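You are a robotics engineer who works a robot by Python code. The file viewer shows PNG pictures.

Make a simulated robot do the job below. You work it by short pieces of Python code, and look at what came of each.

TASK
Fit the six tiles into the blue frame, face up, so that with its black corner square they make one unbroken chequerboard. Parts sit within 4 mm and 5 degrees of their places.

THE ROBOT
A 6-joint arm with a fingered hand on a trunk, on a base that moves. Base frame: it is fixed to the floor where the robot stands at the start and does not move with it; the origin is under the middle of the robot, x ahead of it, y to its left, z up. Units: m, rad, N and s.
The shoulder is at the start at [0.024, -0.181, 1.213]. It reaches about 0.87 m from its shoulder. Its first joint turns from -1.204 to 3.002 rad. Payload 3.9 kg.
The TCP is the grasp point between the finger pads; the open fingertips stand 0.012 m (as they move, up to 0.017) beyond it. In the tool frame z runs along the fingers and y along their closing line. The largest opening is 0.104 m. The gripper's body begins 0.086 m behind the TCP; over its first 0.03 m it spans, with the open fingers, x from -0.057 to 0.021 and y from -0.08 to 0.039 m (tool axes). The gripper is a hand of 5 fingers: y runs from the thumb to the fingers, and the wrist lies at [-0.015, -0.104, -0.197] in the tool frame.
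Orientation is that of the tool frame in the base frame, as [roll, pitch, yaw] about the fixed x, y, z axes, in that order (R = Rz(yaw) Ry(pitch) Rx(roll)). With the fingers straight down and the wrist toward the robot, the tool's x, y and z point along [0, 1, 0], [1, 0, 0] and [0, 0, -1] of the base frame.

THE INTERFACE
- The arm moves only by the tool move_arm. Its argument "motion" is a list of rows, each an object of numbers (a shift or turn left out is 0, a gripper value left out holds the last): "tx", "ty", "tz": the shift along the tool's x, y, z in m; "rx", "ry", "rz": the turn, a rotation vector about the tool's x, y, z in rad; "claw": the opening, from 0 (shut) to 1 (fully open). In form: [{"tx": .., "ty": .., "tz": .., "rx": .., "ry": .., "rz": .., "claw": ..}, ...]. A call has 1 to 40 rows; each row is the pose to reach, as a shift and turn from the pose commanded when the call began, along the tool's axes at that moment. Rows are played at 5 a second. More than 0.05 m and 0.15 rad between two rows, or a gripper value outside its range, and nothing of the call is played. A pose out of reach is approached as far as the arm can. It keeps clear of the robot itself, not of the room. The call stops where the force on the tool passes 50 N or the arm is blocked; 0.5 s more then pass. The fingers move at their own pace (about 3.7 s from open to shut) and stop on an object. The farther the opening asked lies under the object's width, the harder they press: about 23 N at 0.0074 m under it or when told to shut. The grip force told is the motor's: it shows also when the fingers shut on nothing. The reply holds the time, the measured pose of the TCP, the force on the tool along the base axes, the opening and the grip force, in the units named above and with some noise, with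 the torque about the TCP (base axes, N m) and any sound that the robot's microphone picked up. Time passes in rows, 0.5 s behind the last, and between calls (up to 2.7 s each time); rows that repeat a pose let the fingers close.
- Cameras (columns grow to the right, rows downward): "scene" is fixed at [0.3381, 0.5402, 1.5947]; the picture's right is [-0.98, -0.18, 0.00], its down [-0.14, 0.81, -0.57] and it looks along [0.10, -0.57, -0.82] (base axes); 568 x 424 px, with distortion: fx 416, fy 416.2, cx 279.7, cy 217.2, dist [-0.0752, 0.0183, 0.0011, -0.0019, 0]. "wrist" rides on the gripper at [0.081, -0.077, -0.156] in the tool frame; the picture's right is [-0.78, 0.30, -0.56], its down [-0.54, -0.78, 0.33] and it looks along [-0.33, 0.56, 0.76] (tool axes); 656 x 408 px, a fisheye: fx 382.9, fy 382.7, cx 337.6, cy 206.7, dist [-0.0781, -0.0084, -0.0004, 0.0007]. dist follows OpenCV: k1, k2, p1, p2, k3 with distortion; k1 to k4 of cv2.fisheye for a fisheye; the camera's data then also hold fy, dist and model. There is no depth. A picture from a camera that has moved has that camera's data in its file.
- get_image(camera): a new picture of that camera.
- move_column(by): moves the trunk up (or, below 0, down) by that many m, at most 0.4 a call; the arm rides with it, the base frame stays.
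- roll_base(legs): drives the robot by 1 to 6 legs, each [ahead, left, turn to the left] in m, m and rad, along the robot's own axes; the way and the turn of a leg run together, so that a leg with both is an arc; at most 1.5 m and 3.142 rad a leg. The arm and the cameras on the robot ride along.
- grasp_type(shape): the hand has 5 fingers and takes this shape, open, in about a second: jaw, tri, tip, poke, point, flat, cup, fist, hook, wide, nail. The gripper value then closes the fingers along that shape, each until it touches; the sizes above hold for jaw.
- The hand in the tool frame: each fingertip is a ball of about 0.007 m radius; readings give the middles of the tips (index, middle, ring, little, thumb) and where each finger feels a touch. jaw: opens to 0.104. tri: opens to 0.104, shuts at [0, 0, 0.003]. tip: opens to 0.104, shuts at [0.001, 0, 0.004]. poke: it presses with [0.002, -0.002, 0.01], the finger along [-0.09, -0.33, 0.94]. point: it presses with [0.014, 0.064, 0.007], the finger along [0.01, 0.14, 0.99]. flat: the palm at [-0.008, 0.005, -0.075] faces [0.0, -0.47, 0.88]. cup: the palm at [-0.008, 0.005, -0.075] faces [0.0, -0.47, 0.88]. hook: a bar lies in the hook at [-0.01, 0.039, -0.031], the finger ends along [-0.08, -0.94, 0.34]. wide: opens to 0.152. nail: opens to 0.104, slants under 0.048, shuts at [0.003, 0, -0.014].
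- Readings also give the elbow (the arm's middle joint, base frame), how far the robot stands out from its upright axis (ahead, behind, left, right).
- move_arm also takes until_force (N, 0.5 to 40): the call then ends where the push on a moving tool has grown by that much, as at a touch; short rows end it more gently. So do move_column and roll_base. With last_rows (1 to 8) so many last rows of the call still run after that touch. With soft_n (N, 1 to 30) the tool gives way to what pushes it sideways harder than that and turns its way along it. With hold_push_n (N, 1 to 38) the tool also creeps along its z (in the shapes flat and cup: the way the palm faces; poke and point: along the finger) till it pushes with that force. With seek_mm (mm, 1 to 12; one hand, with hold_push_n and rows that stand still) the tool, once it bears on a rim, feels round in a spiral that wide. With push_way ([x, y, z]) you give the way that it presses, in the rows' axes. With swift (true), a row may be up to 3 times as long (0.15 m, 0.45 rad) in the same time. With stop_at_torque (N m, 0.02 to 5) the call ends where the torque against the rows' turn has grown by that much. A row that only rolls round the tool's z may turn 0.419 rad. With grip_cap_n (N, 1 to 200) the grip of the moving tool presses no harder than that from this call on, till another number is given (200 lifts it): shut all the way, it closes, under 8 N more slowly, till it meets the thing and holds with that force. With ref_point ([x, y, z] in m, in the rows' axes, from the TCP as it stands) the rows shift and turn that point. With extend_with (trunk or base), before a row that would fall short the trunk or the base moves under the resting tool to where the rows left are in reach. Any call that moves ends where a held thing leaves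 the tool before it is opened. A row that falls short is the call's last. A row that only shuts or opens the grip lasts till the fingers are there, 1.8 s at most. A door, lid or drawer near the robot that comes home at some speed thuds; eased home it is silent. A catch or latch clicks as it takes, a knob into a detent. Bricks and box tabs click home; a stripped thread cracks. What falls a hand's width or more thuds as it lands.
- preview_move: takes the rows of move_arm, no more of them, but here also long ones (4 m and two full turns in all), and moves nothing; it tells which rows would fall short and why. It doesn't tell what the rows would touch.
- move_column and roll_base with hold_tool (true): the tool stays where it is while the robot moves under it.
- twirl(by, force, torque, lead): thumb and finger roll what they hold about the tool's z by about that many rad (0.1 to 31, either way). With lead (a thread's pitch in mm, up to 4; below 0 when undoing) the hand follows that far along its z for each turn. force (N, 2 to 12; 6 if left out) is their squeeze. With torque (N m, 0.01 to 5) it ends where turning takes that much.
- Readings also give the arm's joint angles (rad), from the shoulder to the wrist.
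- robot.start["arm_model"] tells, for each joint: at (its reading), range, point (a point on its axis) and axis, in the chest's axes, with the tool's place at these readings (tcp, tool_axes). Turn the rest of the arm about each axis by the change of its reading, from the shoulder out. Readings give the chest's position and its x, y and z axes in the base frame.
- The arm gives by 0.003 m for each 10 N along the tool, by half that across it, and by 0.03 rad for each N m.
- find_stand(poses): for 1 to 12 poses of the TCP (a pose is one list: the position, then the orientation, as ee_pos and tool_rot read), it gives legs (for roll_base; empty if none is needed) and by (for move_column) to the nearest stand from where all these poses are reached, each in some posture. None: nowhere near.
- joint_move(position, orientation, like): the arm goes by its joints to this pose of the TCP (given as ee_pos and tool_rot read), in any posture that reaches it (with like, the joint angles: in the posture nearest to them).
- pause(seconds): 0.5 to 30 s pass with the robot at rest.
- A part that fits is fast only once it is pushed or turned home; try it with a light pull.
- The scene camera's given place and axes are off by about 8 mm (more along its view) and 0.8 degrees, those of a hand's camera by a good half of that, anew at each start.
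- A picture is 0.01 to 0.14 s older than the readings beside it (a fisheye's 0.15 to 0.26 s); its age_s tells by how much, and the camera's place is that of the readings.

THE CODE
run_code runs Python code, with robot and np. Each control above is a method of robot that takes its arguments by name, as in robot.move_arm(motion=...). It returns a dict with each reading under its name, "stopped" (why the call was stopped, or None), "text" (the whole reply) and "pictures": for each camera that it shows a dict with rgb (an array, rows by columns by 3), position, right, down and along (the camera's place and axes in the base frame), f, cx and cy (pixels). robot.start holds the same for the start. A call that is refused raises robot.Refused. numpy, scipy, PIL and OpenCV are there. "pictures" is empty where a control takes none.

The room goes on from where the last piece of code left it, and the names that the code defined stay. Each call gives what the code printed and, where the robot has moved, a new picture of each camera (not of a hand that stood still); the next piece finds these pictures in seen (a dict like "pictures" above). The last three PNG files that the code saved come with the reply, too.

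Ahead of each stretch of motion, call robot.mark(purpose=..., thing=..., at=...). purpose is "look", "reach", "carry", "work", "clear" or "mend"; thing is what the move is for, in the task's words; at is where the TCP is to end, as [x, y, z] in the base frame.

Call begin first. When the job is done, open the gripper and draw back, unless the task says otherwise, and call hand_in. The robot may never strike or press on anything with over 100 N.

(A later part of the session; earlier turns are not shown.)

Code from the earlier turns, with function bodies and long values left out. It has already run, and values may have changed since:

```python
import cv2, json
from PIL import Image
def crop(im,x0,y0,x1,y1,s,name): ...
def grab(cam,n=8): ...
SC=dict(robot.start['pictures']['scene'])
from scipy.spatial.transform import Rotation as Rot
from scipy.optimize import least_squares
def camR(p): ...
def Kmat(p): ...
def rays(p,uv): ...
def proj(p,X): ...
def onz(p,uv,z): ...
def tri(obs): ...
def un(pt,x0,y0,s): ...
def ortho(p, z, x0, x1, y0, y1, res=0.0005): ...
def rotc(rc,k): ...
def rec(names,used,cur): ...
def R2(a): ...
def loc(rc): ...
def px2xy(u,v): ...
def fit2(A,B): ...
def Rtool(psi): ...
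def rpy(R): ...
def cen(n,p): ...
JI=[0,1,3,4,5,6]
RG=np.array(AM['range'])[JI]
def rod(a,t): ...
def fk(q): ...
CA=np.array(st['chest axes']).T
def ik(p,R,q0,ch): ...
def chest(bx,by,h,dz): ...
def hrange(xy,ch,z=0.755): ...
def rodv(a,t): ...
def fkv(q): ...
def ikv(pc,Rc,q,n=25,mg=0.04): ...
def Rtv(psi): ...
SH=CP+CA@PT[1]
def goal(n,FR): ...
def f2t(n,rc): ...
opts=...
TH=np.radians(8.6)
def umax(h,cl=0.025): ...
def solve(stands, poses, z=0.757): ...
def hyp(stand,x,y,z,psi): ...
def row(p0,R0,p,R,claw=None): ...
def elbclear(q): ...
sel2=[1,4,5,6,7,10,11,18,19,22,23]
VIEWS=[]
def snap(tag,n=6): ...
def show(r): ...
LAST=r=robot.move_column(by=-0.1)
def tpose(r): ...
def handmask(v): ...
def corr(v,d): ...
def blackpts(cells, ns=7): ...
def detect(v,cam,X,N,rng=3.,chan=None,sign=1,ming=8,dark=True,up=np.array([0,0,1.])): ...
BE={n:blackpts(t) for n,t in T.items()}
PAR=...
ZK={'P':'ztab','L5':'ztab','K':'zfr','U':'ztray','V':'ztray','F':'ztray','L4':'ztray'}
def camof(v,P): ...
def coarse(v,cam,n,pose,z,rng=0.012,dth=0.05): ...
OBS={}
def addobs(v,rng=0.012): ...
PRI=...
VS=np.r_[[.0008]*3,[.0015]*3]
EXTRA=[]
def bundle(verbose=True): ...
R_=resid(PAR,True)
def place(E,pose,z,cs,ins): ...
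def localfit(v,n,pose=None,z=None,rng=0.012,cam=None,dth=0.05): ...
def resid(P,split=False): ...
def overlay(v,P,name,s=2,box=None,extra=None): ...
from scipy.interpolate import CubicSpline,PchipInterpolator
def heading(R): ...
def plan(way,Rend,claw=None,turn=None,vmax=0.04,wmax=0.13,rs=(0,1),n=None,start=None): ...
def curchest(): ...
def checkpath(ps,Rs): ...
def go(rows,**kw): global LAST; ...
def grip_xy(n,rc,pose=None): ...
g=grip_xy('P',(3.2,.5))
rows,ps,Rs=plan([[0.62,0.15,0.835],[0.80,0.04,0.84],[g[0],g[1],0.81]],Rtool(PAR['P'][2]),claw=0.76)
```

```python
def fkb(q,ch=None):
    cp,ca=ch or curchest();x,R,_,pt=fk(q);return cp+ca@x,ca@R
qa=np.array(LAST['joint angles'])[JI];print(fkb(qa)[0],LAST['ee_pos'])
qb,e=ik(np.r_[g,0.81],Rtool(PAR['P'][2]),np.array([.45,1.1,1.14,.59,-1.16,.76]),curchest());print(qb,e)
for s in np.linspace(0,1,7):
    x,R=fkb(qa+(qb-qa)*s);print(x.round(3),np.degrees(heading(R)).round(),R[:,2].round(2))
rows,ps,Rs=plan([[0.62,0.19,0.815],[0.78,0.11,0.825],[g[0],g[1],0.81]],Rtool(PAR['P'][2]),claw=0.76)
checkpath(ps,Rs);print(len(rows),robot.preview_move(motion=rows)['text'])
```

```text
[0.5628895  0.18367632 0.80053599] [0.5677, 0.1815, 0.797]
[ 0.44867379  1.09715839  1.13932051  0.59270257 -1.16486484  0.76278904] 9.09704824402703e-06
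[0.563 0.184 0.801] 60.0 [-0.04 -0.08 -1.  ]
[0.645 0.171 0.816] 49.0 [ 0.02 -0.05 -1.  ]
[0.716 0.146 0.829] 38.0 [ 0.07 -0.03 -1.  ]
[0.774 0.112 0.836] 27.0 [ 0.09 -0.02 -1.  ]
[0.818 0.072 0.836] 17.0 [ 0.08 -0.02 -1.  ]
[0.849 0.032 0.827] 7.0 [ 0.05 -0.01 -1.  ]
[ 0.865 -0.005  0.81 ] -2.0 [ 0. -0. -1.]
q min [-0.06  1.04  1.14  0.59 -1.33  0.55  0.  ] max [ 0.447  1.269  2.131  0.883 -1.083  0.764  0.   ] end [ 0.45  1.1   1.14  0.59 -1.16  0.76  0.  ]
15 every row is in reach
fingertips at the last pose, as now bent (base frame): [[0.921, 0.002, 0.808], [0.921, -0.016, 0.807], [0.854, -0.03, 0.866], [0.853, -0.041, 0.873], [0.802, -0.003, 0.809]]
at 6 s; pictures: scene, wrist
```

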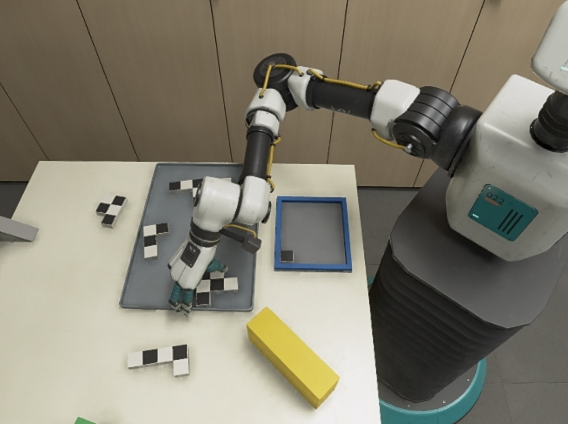

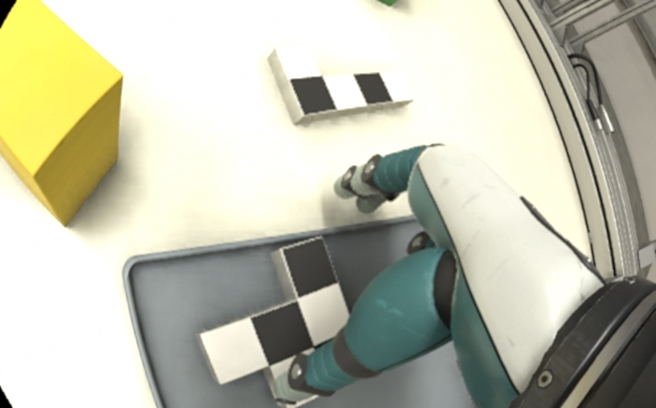

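```python
robot.mark(purpose='reach',thing='P-shaped tile',at=[g[0],g[1],0.764])
if go(rows): p=snap('P1');crop(p['rgb'],0,0,656,408,2,'a.png');print(ps[-1],rpy(Rs[-1]))
```

```text
{'stopped': None, 'time': 9.5, 'ee_pos': [0.865, -0.0041, 0.8088], 'tool_rot': [3.141, 0.0, 1.536], 'contact_force': [0.2, 1.0, 1.1], 'finger_gap': 0.079, 'grasp_force': 0.0, 'joint angles': [0.415, 1.114, 0.0, 1.18, 0.602, -1.171, 0.794]}
tips [[0.0091, 0.0461, 0.0043], [-0.0095, 0.0465, 0.0036], [0.0001, -0.0474, 0.0028]] {"joints allow a turn about the tool's z of": [0.873, -0.873]}
[ 0.86478536 -0.00455748  0.81      ] [-3.14159265  0.          1.53545242]
at 9 s; pictures: scene, wrist, a.png
```

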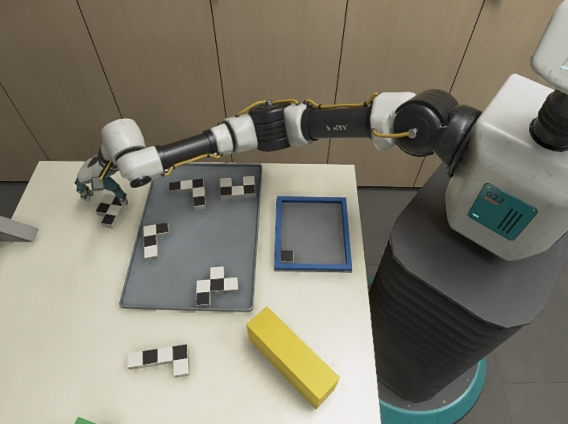

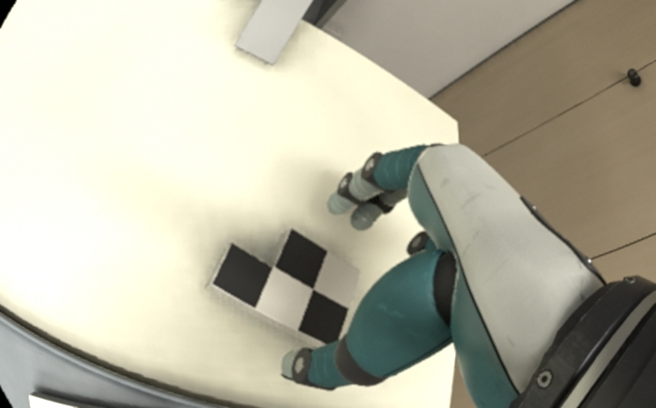

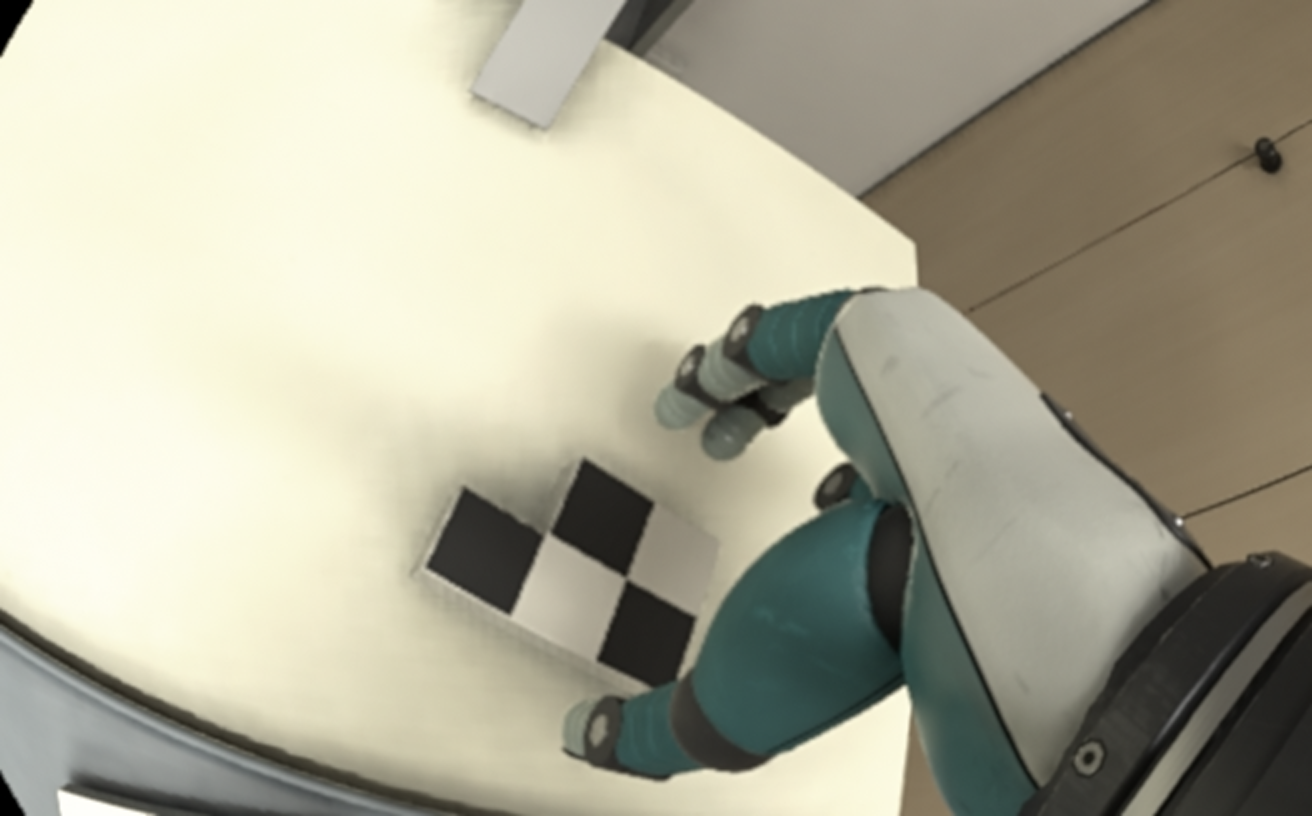

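```python
p['objs']=['P'];addobs(p);PRI['zfr']=(.767,.004);bundle()
tp,tR=tpose(p['r']);print((tR.T@(p['position']-tp)).round(4))
print(proj(camof(p,PAR),tp+np.array(p['r']['fingertips'])[[0,1,4]]@tR.T).round(1).tolist())
crop(p['rgb'],315,165,395,240,12,'a.png');crop(p['rgb'],270,330,350,400,12,'b.png')
```

```text
he [ 0.0017 -0.0026  0.0012 -0.0084 -0.0028  0.0071] +- [0.0022 0.0018 0.0029 0.0022 0.0023 0.0024]
scene [-0.0061 -0.0014  0.0095  0.0083  0.0038  0.0079] +- [0.0044 0.004  0.0039 0.0035 0.0043 0.0023]
cs [0.0301] +- [0.0001]
ins [ 0.0011 -0.0001] +- [0.0001 0.0001]
bias [-0.2129 -0.5099] +- [0.0399 0.0802]
ztab [0.7605] +- [0.0037]
ztray [0.7639] +- [0.0036]
zfr [0.7681] +- [0.0039]
K [0.4114 0.0593 0.1686] +- [0.0013 0.0032 0.0361]
V [ 0.7109 -0.0432  0.329 ] +- [0.0014 0.0015 0.0054]
U [ 0.5955 -0.1051  0.264 ] +- [0.0012 0.0014 0.005 ]
L4 [0.7247 0.0984 0.3854] +- [0.0015 0.0015 0.0104]
F [0.5722 0.1917 0.2631] +- [0.0013 0.0014 0.0034]
L5 [0.6624 0.369  0.3391] +- [0.0017 0.0018 0.0035]
P [ 0.8913  0.0258 -0.039 ] +- [0.0017 0.0017 0.0036]
vstart [ 0.0004 -0.0004 -0.0001  0.0004  0.0004  0.0008] +- [0.0008 0.0008 0.0008 0.0014 0.0015 0.0014]
vturn [ 0.0003  0.0001 -0.001   0.0005 -0.0002 -0.0003] +- [0.0006 0.0006 0.0006 0.0013 0.0013 0.0012]
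vlow [-0.0003 -0.0003  0.0012 -0.0005 -0.0004  0.    ] +- [0.0006 0.0006 0.0005 0.0014 0.0013 0.0012]
vP1 [-0.0002  0.0005 -0.     -0.0007  0.0001 -0.0002] +- [0.0007 0.0008 0.0007 0.0015 0.0015 0.0015]
{('scene', 'V'): (84, 0.22), ('scene', 'U'): (56, 0.28), ('scene', 'L4'): (56, 0.12), ('scene', 'F'): (56, 0.26), ('scene', 'L5'): (56, 0.14), ('scene', 'P'): (83, 0.13), ('scene', 'K'): (28, 0.13), ('start', 'U'): (56, 0.14), ('start', 'V'): (43, 0.16), ('turn', 'F'): (56, 0.18), ('turn', 'L5'): (56, 0.17), ('turn', 'L4'): (22, 0.23), ('low', 'F'): (56, 0.15), ('low', 'L5'): (56, 0.16), ('P1', 'P'): (70, 0.2)}
[ 0.0806 -0.0769 -0.1566]
[[340.0, 200.4], [366.0, 216.8], [298.0, 365.7]]
at 9 s; pictures: a.png, b.png
```

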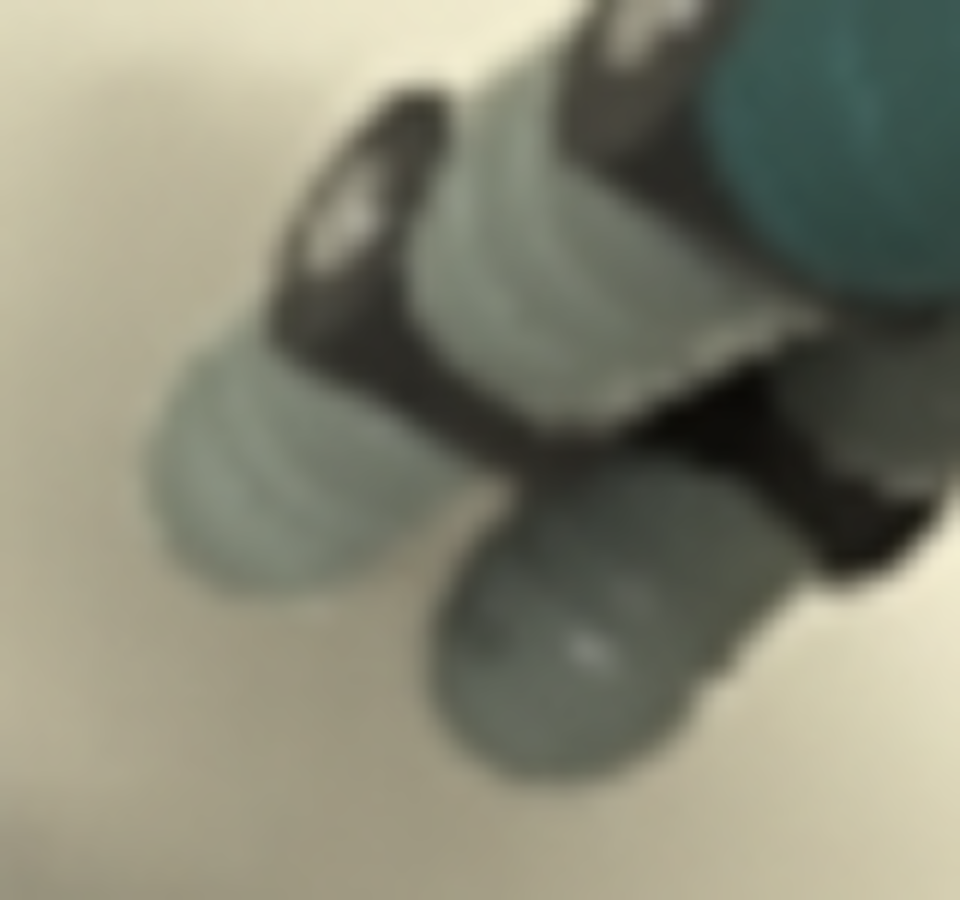

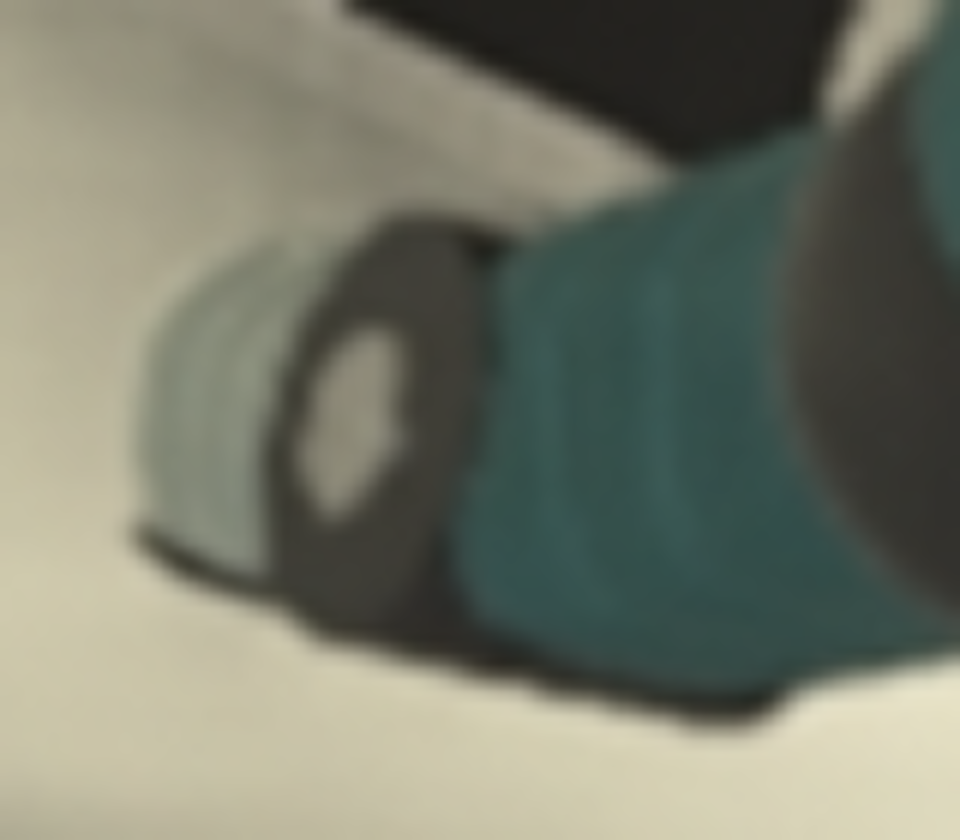

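```python
TIPS=[(p,np.array([un((278,466),315,165,12),un((560,655),315,165,12),un((320,415),270,330,12)]))]
def tipres(P):
    out={}
    for v,uv in TIPS:
        tp,tR=tpose(v['r']);out[v['tag'],'tips']=(proj(camof(v,P),tp+np.array(v['r']['fingertips'])[[0,1,4]]@tR.T)-uv).ravel()*0.2
    return out
EXTRA[:]=[tipres];bundle()
cam=camof(VIEWS[2],PAR)
for top,bot,z in [(un((274,427),250,30,5),un((222,472),250,30,5),'ztab'),(un((126,92),250,30,5),un((86,145),250,30,5),'ztab'),(un((314,186),240,225,8),un((240,225),240,225,8),'ztray')]:
    X=onz(cam,[top],PAR[z][0])[0]
    s=least_squares(lambda h:proj(cam,X-[0,0,h[0]])[0]-bot,[0.01]);print(s.x,s.fun)
cam=camof(VIEWS[0],PAR)
for top,bot in [((422,546),(422,580)),((539,338),(538,374)),((693,131),(688,173)),((414,68),(414,108)),((222,469),(226,505))]:
    X=onz(cam,[un(top,0,0,5)],PAR['ztray'][0])[0]
    s=least_squares(lambda h:proj(cam,X-[0,0,h[0]])[0]-un(bot,0,0,5),[0.01]);print(s.x,s.fun)
print(tri([(camof(SC,PAR),un((172,114),260,185,10)),(cam,un((76,690),0,0,5))]))
print(grip_xy('P',(3.2,.5)))
```

```text
he [ 0.003  -0.0035 -0.001  -0.0082 -0.0025  0.0071] +- [0.0011 0.0012 0.0019 0.0021 0.0023 0.002 ]
scene [-0.0059 -0.0025  0.0071  0.0085  0.0036  0.0079] +- [0.004  0.0038 0.0027 0.0035 0.0038 0.0021]
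cs [0.0301] +- [0.0001]
ins [ 0.0011 -0.0001] +- [0.0001 0.0001]
bias [-0.213  -0.5125] +- [0.0399 0.0801]
ztab [0.7634] +- [0.0021]
ztray [0.7667] +- [0.0021]
zfr [0.7682] +- [0.0039]
K [0.4116 0.058  0.1686] +- [0.0011 0.0027 0.0365]
V [ 0.711  -0.043   0.3291] +- [0.0011 0.0011 0.0052]
U [ 0.5955 -0.1049  0.2642] +- [0.0009 0.001  0.0048]
L4 [0.7247 0.0986 0.3857] +- [0.0012 0.0009 0.0103]
F [0.5721 0.1919 0.2631] +- [0.0012 0.0009 0.0031]
L5 [0.6623 0.3693 0.3393] +- [0.0015 0.0011 0.0031]
P [ 0.8913  0.0261 -0.0389] +- [0.0012 0.0011 0.0033]
vstart [ 0.0004 -0.0004 -0.0001  0.0003  0.0004  0.0008] +- [0.0008 0.0008 0.0008 0.0014 0.0014 0.0014]
vturn [ 0.0003  0.0001 -0.001   0.0006 -0.0001 -0.0003] +- [0.0006 0.0006 0.0006 0.0013 0.0013 0.0012]
vlow [-0.0003 -0.0002  0.0011 -0.0006 -0.0004  0.    ] +- [0.0006 0.0006 0.0005 0.0013 0.0013 0.0012]
vP1 [-0.0002  0.0004 -0.0001 -0.0006  0.0001 -0.0002] +- [0.0006 0.0007 0.0007 0.0014 0.0014 0.0015]
{('scene', 'V'): (84, 0.22), ('scene', 'U'): (56, 0.28), ('scene', 'L4'): (56, 0.12), ('scene', 'F'): (56, 0.26), ('scene', 'L5'): (56, 0.14), ('scene', 'P'): (83, 0.13), ('scene', 'K'): (28, 0.14), ('start', 'U'): (56, 0.14), ('start', 'V'): (43, 0.16), ('turn', 'F'): (56, 0.18), ('turn', 'L5'): (56, 0.17), ('turn', 'L4'): (22, 0.23), ('low', 'F'): (56, 0.15), ('low', 'L5'): (56, 0.16), ('P1', 'P'): (70, 0.2), ('P1', 'tips'): (6, 0.24)}
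[0.01513767] [0.61551748 0.62167102]
[0.0143334] [0.29989648 0.21114238]
[0.01487992] [-0.34693414 -0.82265731]
[0.01285616] [-0.07565423 -0.00046826]
[0.01277417] [-0.80370439 -0.1095764 ]
[0.01484529] [-1.1947887  -0.31682147]
[0.01445185] [-1.08134493 -0.14106829]
[0.01343967] [-0.08691867  0.00914563]
(array([ 0.46367534, -0.113962  ,  0.76079583]), [array([0.1, 0. ]), array([ 0.1, -0.1])])
[ 0.87491682 -0.00932683]
at 9 s; pictures: none, as the robot has not moved
```

```python
def Rg(psi,tilt=0.012): return Rtool(psi)@rod([1,0,0],-tilt)
R=Rg(PAR['P'][2]);print((R@np.array(LAST['fingertips'])[[0,1,4]].T)[2])
g=grip_xy('P',(3.2,.5));p0,R0=tpose(LAST)
rows,ps,Rs=plan([[g[0],g[1],0.785],[g[0],g[1],0.767]],R,vmax=0.012)
rows+=[row(p0,R0,np.r_[g,z],R) for z in np.arange(0.766,0.7545,-0.001)]
if go(rows,until_force=2.5): print(LAST['text']);p=snap('P2');crop(p['rgb'],0,0,656,408,2,'a.png')
```

```text
[-0.0037465  -0.00304175 -0.00336858]
{'stopped': "stopped in row 15: the force on the tool changed by as much as was asked; the commanded pose now lies on the row's line, as far along as the tool got", 'time': 13.7, 'ee_pos': [0.8758, -0.01, 0.7618], 'tool_rot': [3.13, 0.0, 1.531], 'contact_force': [0.4, -0.4, 2.3], 'finger_gap': 0.0789, 'grasp_force': 0.3, 'joint angles': [0.483, 1.007, 0.0, 1.019, 0.504, -1.059, 0.726]}
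tips [[0.0091, 0.0461, 0.0043], [-0.0094, 0.0466, 0.0045], [0.0001, -0.0474, 0.0028]] {'touch': [None, [-0.0116, 0.0472, 0.012], None, None, None], "joints allow a turn about the tool's z of": [0.698, -0.698], 'stopped in row 15': "the force on the tool changed by as much as was asked; the commanded pose now lies on the row's line, as far along as the tool got"}
time: 13.7
ee_pos: [0.8758, -0.01, 0.7618]
tool_rot: [3.13, 0.0, 1.531]
contact_force: [0.4, -0.4, 2.3]
torque: [-0.03, -0.08, 0.0]
finger_gap: 0.0789
grasp_force: 0.3
shape: tri
fingertips: [[0.0091, 0.0461, 0.0043], [-0.0094, 0.0466, 0.0045], [-0.0245, -0.0077, -0.0545], [-0.0363, -0.0078, -0.062], [0.0001, -0.0474, 0.0028]]
touch: [-, [-0.0116, 0.0472, 0.012], -, -, -]
joint angles: [0.483, 1.007, 0.0, 1.019, 0.504, -1.059, 0.726]
elbow: [0.4666, -0.1161, 0.9522]
joints allow a turn about the tool's z of: [0.698, -0.698]
trunk travel left (down, up): [-0.219, 0.238]
robot x, y, heading: [0.0019, 0.0022, 1.036]
stands out: [0.481, 0.312, 0.284, 0.831]
chest position: [0.0099, 0.0074, 1.1131]
chest axes: [[0.5019, 0.8518, -0.1501], [-0.8612, 0.5082, 0.0044], [0.08, 0.1271, 0.9887]]
stopped in row 15: the force on the tool changed by as much as was asked; the commanded pose now lies on the row's line, as far along as the tool got
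at 14 s; pictures: scene, wrist, a.png
```

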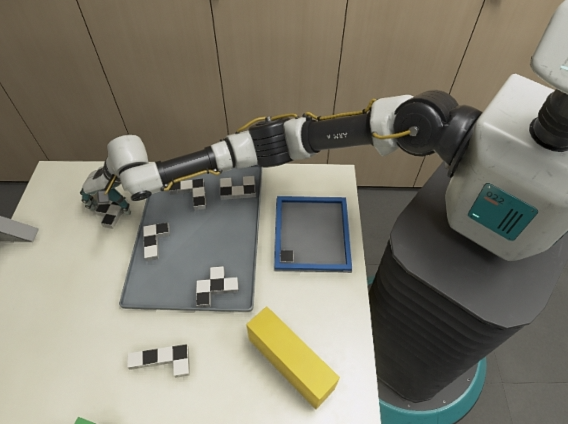

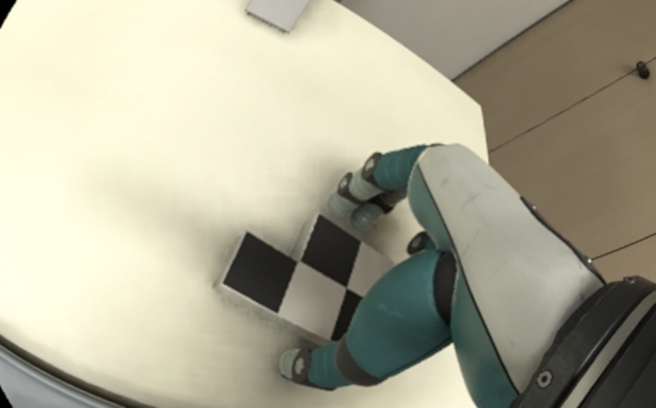

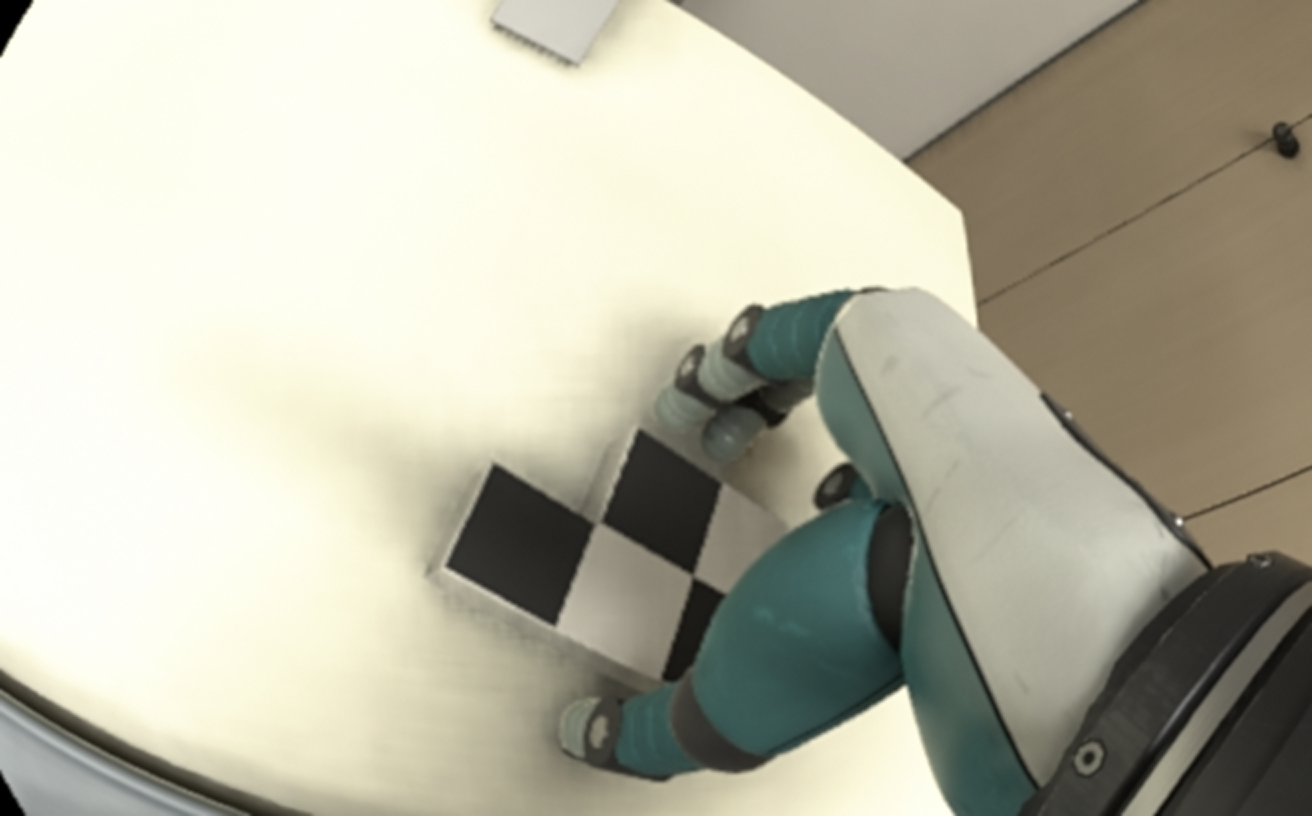

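```python
PRI['ztab']=(.7643,.0004);p['objs']=['P'];addobs(p,.004);bundle(False);print(PAR['P'],PAR['he'],PAR['ztray'],PAR['vP2'])
rows=[{'tz':-0.0033,'claw':0.70},{'tz':-0.0033,'claw':0.62},{'tz':-0.0033,'claw':0.45},{'tz':-0.0033,'claw':0.45}]
if go(rows,grip_cap_n=8): p=snap('P3');crop(p['rgb'],170,150,450,408,4,'a.png')
```

```text
[ 0.89095444  0.0262906  -0.0391327 ] [ 0.00315076 -0.00428009 -0.00202364 -0.00886516 -0.00214756  0.0062103 ] [0.76767923] [ 0.00021899 -0.00042739 -0.0003335   0.00012281  0.00044949 -0.00038869]
{'stopped': 'stopped in row 2: the held thing left the tool; the commanded pose is now the measured one', 'time': 14.5, 'ee_pos': [0.8739, -0.0084, 0.7636], 'tool_rot': [3.132, 0.0, 1.531], 'contact_force': [-0.1, 0.5, 0.7], 'finger_gap': 0.0638, 'grasp_force': 0.1, 'joint angles': [0.483, 1.012, 0.0, 1.026, 0.51, -1.07, 0.726]}
tips [[0.0098, 0.04, 0.0034], [-0.0091, 0.0387, 0.0036], [-0.0002, -0.0379, 0.0031]] {"joints allow a turn about the tool's z of": [0.698, -0.698], 'stopped in row 2': 'the held thing left the tool; the commanded pose is now the measured one'}
at 15 s; pictures: scene, wrist, a.png
```

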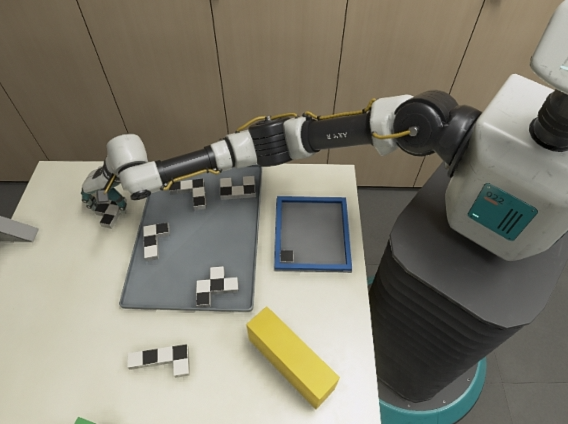

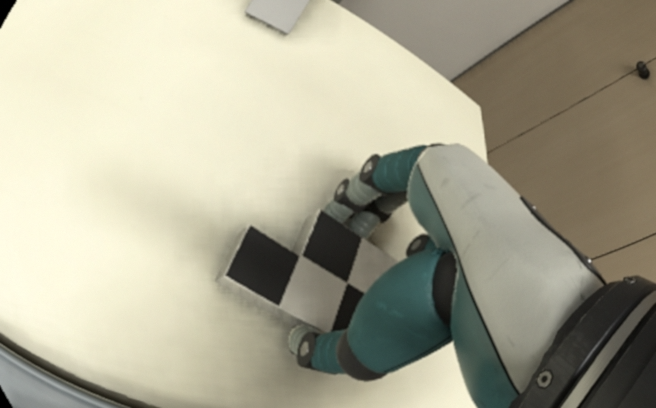

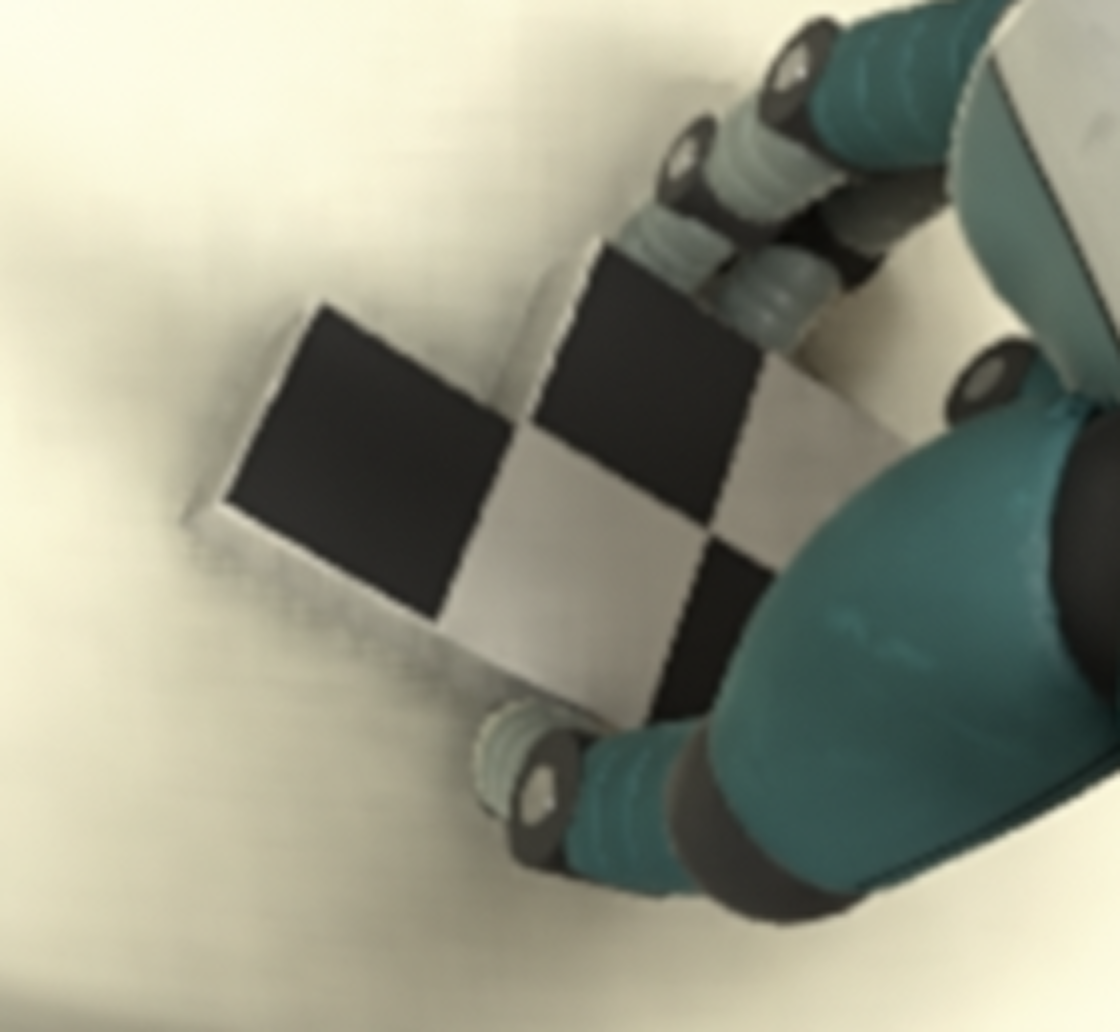

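```python
rows=[{'tz':-0.001,'ty':0.0005,'claw':0.60},{'tz':-0.001,'ty':0.0005,'claw':0.45},{'tz':-0.001,'ty':0.0005,'claw':0.45}]
if go(rows,grip_cap_n=8): p=snap('P4');crop(p['rgb'],170,150,450,408,4,'a.png')
```

```text
{'stopped': None, 'time': 17.0, 'ee_pos': [0.8728, -0.0094, 0.7675], 'tool_rot': [3.132, 0.0, 1.531], 'contact_force': [0.2, 0.2, 0.3], 'finger_gap': 0.0544, 'grasp_force': 7.4, 'joint angles': [0.463, 1.023, 0.0, 1.051, 0.52, -1.077, 0.744]}
tips [[0.0085, 0.0337, 0.0038], [-0.009, 0.034, 0.0047], [0.0, -0.0359, 0.0032]] {'mean force': [0.0, 0.08, 0.16], 'touch': [[0.0091, 0.029, 0.0033], [-0.0093, 0.0287, 0.0036], None, None, [0.0009, -0.0295, 0.0031]], "joints allow a turn about the tool's z of": [0.698, -0.698]}
at 17 s; pictures: scene, wrist, a.png
```

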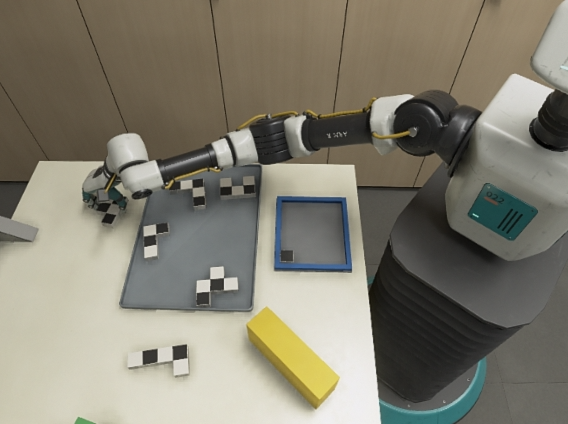

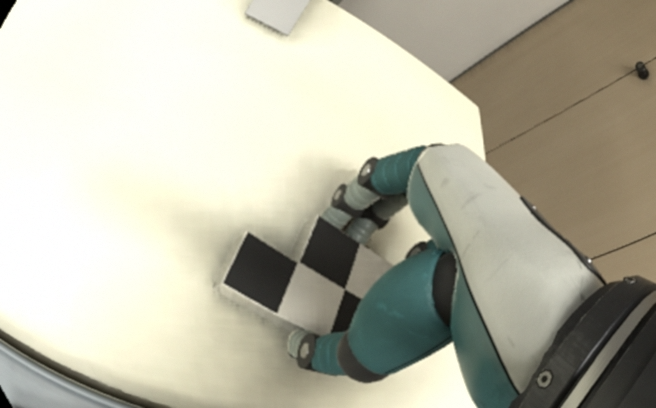

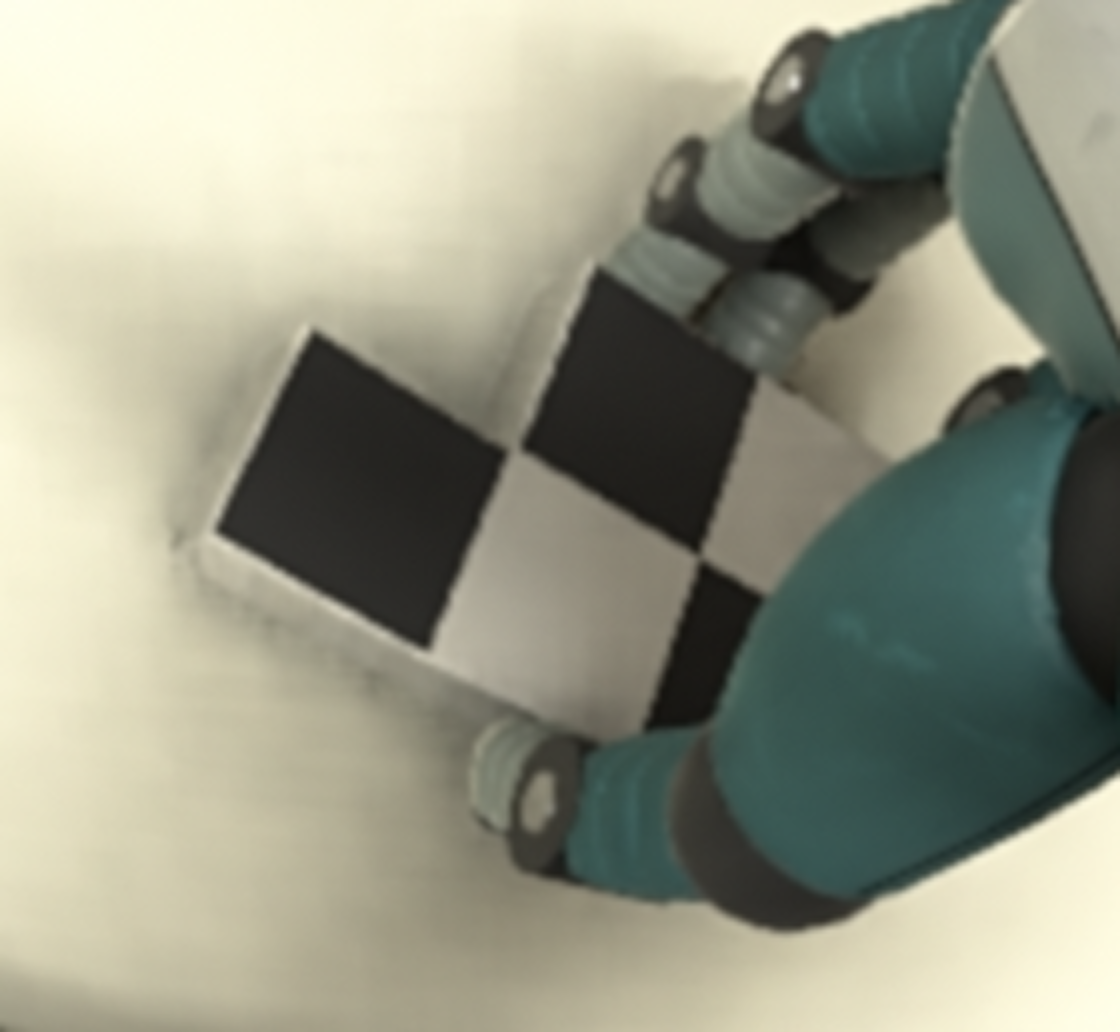

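```python
def handeye():
    ts=[];Rs=[]
    for v in VIEWS:
        tp,tR=tpose(v['r']);ts.append(tR.T@(v['position']-tp));Rs.append(tR.T@camR(v))
    return np.array(ts),Rot.from_matrix(Rs)
ts,Rs_=handeye();print(ts.round(4),ts.mean(0));print(((Rs_.mean().inv()*Rs_).as_rotvec()).round(4))
HT=ts.mean(0);HR=Rs_.mean().as_matrix()
def toolcam(v):
    w=dict(v);w['position']=HT;w['right'],w['down'],w['along']=HR.T;return corr(w,PAR['he'])
def tool_from_cam(v):
    R=camR(v)@HR.T;return v['position']-R@HT,R
FL=Rtool(0)  # tool -> level hand frame (x along closing line, z up)
def handcam(v):
    w=toolcam(v);w=dict(w)
    for k in ['position','right','down','along']: w[k]=FL@w[k]
    return w
def X6(E,x,c0):
    X,N=place(E,x[:3],x[3],PAR['cs'][0],PAR['ins']);Rt=Rot.from_rotvec([x[4],x[5],0]).as_matrix();c=np.r_[c0,x[3]]
    return (X-c)@Rt.T+c,N@Rt.T
def inhand(v,n,pose,z=0.0,rng=0.006,zs=0.002,ts=0.02):
    cam=handcam(v);o=localfit(v,n,pose,z,rng,cam);x=np.r_[o['pose'],z,0,0]
    for it in range(2):
        X,N=X6(BE[n],x,[0,0]);d,nn,ok=detect(v,cam,X,N,3 if it==0 else 2);E=BE[n][ok];d=d[ok];nn=nn[ok]
        s=least_squares(lambda x:np.r_[((proj(cam,X6(E,x,[0,0])[0])-d)*nn).sum(1)+PAR['bias'][1],(x[3]-z)/zs*.4,x[4:]/ts*.4],x,loss='soft_l1',f_scale=.4,x_scale='jac');x=s.x
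    sd=np.sqrt(np.diag(np.linalg.inv(s.jac.T@s.jac)))*.4
    print(v['tag'],'in hand',x.round(4),'+-',sd.round(4),len(E),np.sqrt(np.mean(s.fun**2)).round(2));return x
def tohand(pose,r):
    tp,tR=tpose(r);h=heading(tR);return np.r_[R2(-h)@(pose[:2]-tp[:2]),pose[2]-h]
for v in VIEWS[-4:]:
    print(v['r']['ee_pos'],tool_from_cam(v)[0].round(4));x=inhand(v,'P',tohand(PAR['P'],v['r']),0.7643-v['r']['ee_pos'][2])
```

```text
[[ 0.0803 -0.0791 -0.1566]
 [ 0.0805 -0.078  -0.1547]
 [ 0.0811 -0.0788 -0.1566]
 [ 0.0806 -0.0769 -0.1566]
 [ 0.0811 -0.0787 -0.1548]
 [ 0.0802 -0.0751 -0.1558]
 [ 0.0807 -0.0766 -0.1558]] [ 0.08062455 -0.07758103 -0.15584712]
[[-0.0003 -0.001  -0.    ]
 [ 0.0019 -0.0002  0.0018]
 [ 0.0004  0.0014  0.0009]
 [ 0.0006  0.0005 -0.0037]
 [-0.0002  0.0008  0.0002]
 [-0.0012 -0.0004 -0.0001]
 [-0.0012 -0.0011  0.0009]]
[0.865, -0.0041, 0.8088] [ 0.8659 -0.0043  0.8097]
P1 in hand [ 0.0246  0.032  -0.0041 -0.0446  0.0153 -0.0013] +- [0.0002 0.0002 0.0022 0.0005 0.0068 0.0056] 71 0.14
[0.8758, -0.01, 0.7618] [ 0.8747 -0.0096  0.7608]
P2 in hand [0.0144 0.0366 0.0016 0.003  0.0126 0.0094] +- [0.0002 0.0002 0.0019 0.0004 0.0058 0.0055] 59 0.16
[0.8739, -0.0084, 0.7636] [ 0.8762 -0.009   0.7635]
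P3 in hand [ 0.0188  0.0358 -0.0123  0.0008  0.011   0.0061] +- [0.0002 0.0002 0.0024 0.0004 0.0065 0.0079] 49 0.16
[0.8728, -0.0094, 0.7675] [ 0.8735 -0.0093  0.7673]
P4 in hand [ 0.0153  0.0353 -0.0108 -0.0001  0.0232  0.0074] +- [0.0002 0.0002 0.0024 0.0004 0.0068 0.0085] 48 0.17
at 17 s; pictures: none, as the robot has not moved
```

```python
def chestrel(dz):
    dz=np.atleast_1d(dz);cp=np.c_[-0.016-0.25*dz,-0.0057+0*dz,1.214+1.02*dz]
    return cp,rodv([0,1,0],-0.985*dz)@CA
def solve(stands,poses,z=0.768):
    S=np.repeat(stands,len(poses),0);Pp=np.tile(poses,(len(stands),1))
    d=Pp[:,:2]-S[:,:2];c,s=np.cos(S[:,2]),np.sin(S[:,2])
    p=np.c_[c*d[:,0]+s*d[:,1],-s*d[:,0]+c*d[:,1],z+0*S[:,3]];psi=Pp[:,2]-S[:,2]
    az=np.arctan2(p[:,1]-SH[1],p[:,0]-SH[0]);rel=(psi-az+np.pi)%(2*np.pi)-np.pi
    q=np.c_[np.full(len(p),.3),-az*.6,np.full(len(p),1.3),np.zeros(len(p)),np.full(len(p),-1.3),-rel*.8]
    cp,ca=chestrel(S[:,3])
    q,e,pt=ikv(np.einsum('nji,nj->ni',ca,p-cp),ca.transpose(0,2,1)@Rtv(psi),q,30,0.0)
    m=np.minimum(q-RG[:,0],RG[:,1]-q);m[:,2]=np.minimum(m[:,2],q[:,2]-0.3)
    m=np.minimum(np.minimum(m.min(1),np.abs(q[:,1]-1.5)),np.abs(q[:,4]));m[e>1e-3]=-1
    return m.reshape(len(stands),-1),q.reshape(len(stands),-1,6)
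fr=onz(camof(SC,PAR),[un(p,260,185,10) for p in [(172,114),(860,126),(918,838),(143,826),(218,153),(820,164),(872,793),(196,783)]],0.7615)
FR=fit2([loc((-.5,5.5)),loc((4.5,5.5)),loc((4.5,-.5)),loc((-.5,-.5))],fr[4:,:2]);print(FR)
print(onz(camof(SC,PAR),[(354.5,165),(380,423)],0.75)[:,:2]@R2(TH))
def mkPO(opts):
    PO=[]
    for n,rc,a in opts:
        l=loc(f2t(n,rc));g=goal(n,FR);p=PAR[n];pp=FR[2]+np.radians(a)
        PO.append(np.r_[p[:2]+R2(p[2])@l,pp-g[2]+p[2]]);PO.append(np.r_[g[:2]+R2(g[2])@l,pp])
    PO=np.array(PO);PO[:,2]=(PO[:,2]+np.pi)%(2*np.pi)-np.pi;return PO
PO=mkPO(opts)
ST=[];UV=[]
for h in np.radians([20,25,30,34,38,42,46,50]):
    for du in [-0.005]:
        for v in np.arange(0.16,0.37,0.015):
            for dz in [0.125,0.1,0.085,0.07,0.055,0.04,0.02,0]:
                u=umax(h)+du;ST.append(np.r_[R2(TH)@[u,v],h+TH,dz]);UV.append([u,v,np.degrees(h),dz])
ST=np.array(ST);UV=np.array(UV)
M,Q=solve(ST,PO);EC=elbclear(Q);M2=np.minimum(M,(EC-0.04)*5)
Mh,Qh=solve(ST,PO,0.81);M2=np.minimum(M2,np.minimum(Mh,(elbclear(Qh)-.04)*5))
sc=M2[:,sel2].min(1)
print([o[0]+str(o[2]) for o in opts])
for i in np.argsort(-sc)[:14]: print(UV[i].round(3),sc[i].round(2),' | '.join('%4.2f %4.2f'%(max(a,0),max(b,0)) for a,b in M2[i].reshape(-1,2)).replace('0.00','  . '))
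i=sc.argmax();print(Q[i,sel2].round(2),Qh[i,sel2].round(2),EC[i,sel2].round(3))
```

```text
[0.41031349 0.05805601 0.1444428 ]
[[ 0.23067344 -0.30345694]
 [ 0.23673296  0.34446394]]
['P-90', 'L50', 'L5-90', 'V-90', 'V0', 'F-90', 'F90', 'F0', 'F180', 'L4-90', 'U0', 'U-90']
[ 0.009  0.19  30.     0.085] -0.08   .    .  |   .    .  |   .  0.07 | 0.54 0.07 |   .    .  | 0.55 0.03 | 0.08 0.02 |   .  0.28 | 0.27   .  |   .  0.20 |   .  0.03 | 0.18 0.07
[ 0.012  0.205 25.     0.07 ] -0.11   .    .  |   .    .  |   .  0.06 | 0.60 0.06 |   .    .  | 0.45 0.01 | 0.04 0.09 |   .  0.32 | 0.22   .  |   .  0.17 |   .    .  | 0.27 0.06
[ 0.016  0.235 20.     0.04 ] -0.13   .    .  |   .    .  |   .  0.01 | 0.60 0.01 |   .    .  | 0.34   .  | 0.03   .  |   .  0.15 | 0.23   .  | 0.28 0.16 |   .    .  | 0.14 0.02
[ 0.007  0.16  34.     0.1  ] -0.15   .    .  |   .    .  |   .  0.07 | 0.53 0.08 |   .    .  | 0.58 0.01 | 0.09 0.24 |   .  0.32 | 0.25   .  | 0.04 0.18 |   .  0.15 | 0.20 0.07
[ 0.016  0.22  20.     0.055] -0.15   .    .  |   .    .  |   .  0.06 | 0.66 0.05 |   .    .  | 0.36   .  | 0.01 0.18 |   .  0.30 | 0.16   .  |   .  0.14 |   .    .  | 0.32 0.05
[ 0.016  0.22  20.     0.04 ] -0.15   .    .  |   .    .  |   .  0.01 | 0.62   .  |   .    .  | 0.34   .  | 0.01 0.19 |   .  0.26 | 0.18   .  | 0.33 0.11 |   .    .  | 0.17   . 
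[ 0.009  0.175 30.     0.085] -0.16   .    .  |   .    .  |   .  0.07 | 0.56 0.06 |   .    .  | 0.54   .  | 0.06 0.17 |   .  0.34 | 0.23   .  | 0.15 0.16 |   .  0.14 | 0.24 0.06
[ 0.009  0.16  30.     0.085] -0.2   .    .  |   .    .  |   .  0.01 | 0.58 0.05 |   .    .  | 0.52   .  | 0.05 0.29 |   .  0.36 | 0.18   .  | 0.20 0.12 |   .  0.22 | 0.30 0.04
[ 0.012  0.19  25.     0.07 ] -0.2   .    .  |   .    .  |   .  0.05 | 0.62 0.05 |   .    .  | 0.45   .  | 0.03 0.21 |   .  0.33 | 0.17   .  | 0.14 0.13 |   .  0.17 | 0.30 0.05
[ 0.012  0.19  25.     0.055] -0.2   .    .  |   .    .  |   .  0.02 | 0.56   .  |   .    .  | 0.43   .  | 0.03 0.19 |   .  0.27 | 0.19   .  | 0.38 0.10 |   .    .  | 0.12   . 
[ 0.012  0.16  25.     0.07 ] -0.2   .    .  |   .    .  |   .    .  | 0.66 0.04 |   .    .  | 0.44   .  |   .  0.42 |   .  0.31 | 0.08   .  | 0.23 0.07 | 0.26 0.35 | 0.37 0.04
[ 0.012  0.175 25.     0.07 ] -0.2   .    .  |   .    .  |   .    .  | 0.64 0.04 |   .    .  | 0.44   .  | 0.01 0.32 |   .  0.32 | 0.12   .  | 0.20 0.10 |   .  0.27 | 0.34 0.04
[ 0.016  0.16  20.     0.055] -0.2   .    .  |   .  0.04 |   .    .  | 0.68   .  |   .    .  | 0.35   .  |   .  0.42 |   .  0.21 |   .    .  | 0.27 0.05 | 0.35 0.35 | 0.47 0.04
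[ 0.016  0.16  20.     0.04 ] -0.2   .    .  |   .    .  |   .    .  | 0.71   .  |   .    .  | 0.32   .  |   .  0.37 |   .  0.21 |   .    .  | 0.44   .  | 0.35 0.30 | 0.36   . 
[[-0.43  0.01  1.89 -0.55 -1.81  2.06]
 [ 0.36 -0.01  1.08 -0.28 -0.87  0.45]
 [-0.5   0.18  1.92 -0.38 -1.81  2.13]
 [-0.01  0.85  1.03  1.   -0.6  -0.14]
 [-0.48  0.33  1.89 -0.23 -1.8   2.18]
 [ 0.29  0.58  1.11  1.19 -1.41 -1.48]
 [-0.26  0.12  1.75 -0.45 -1.85  2.05]
 [ 0.75  0.53  0.3   0.69 -0.57 -0.46]
 [-0.54  0.57  1.84  0.02 -1.71  2.28]
 [-0.6   1.    1.41  0.63 -0.32  0.64]
 [-0.35  0.37  1.77 -0.18 -1.81  2.15]] [[-0.43  0.02  2.02 -0.57 -1.93  1.98]
 [ 0.35 -0.02  1.24 -0.25 -1.02  0.4 ]
 [-0.51  0.21  2.07 -0.36 -1.94  2.09]
 [-0.14  0.96  1.21  0.99 -0.62  0.06]
 [-0.51  0.4   2.04 -0.16 -1.93  2.19]
 [ 0.24  0.64  1.29  1.25 -1.46 -1.35]
 [-0.26  0.14  1.89 -0.45 -1.97  2.  ]
 [ 0.5   0.58  0.8   0.59 -0.79 -0.15]
 [-0.62  0.72  2.    0.16 -1.8   2.39]
 [-0.86  1.23  1.47  0.25 -0.18  1.29]
 [-0.38  0.44  1.92 -0.11 -1.93  2.16]] [0.024 0.031 0.068 0.211 0.102 0.156 0.049 0.183 0.159 0.249 0.109]
at 17 s; pictures: none, as the robot has not moved
```

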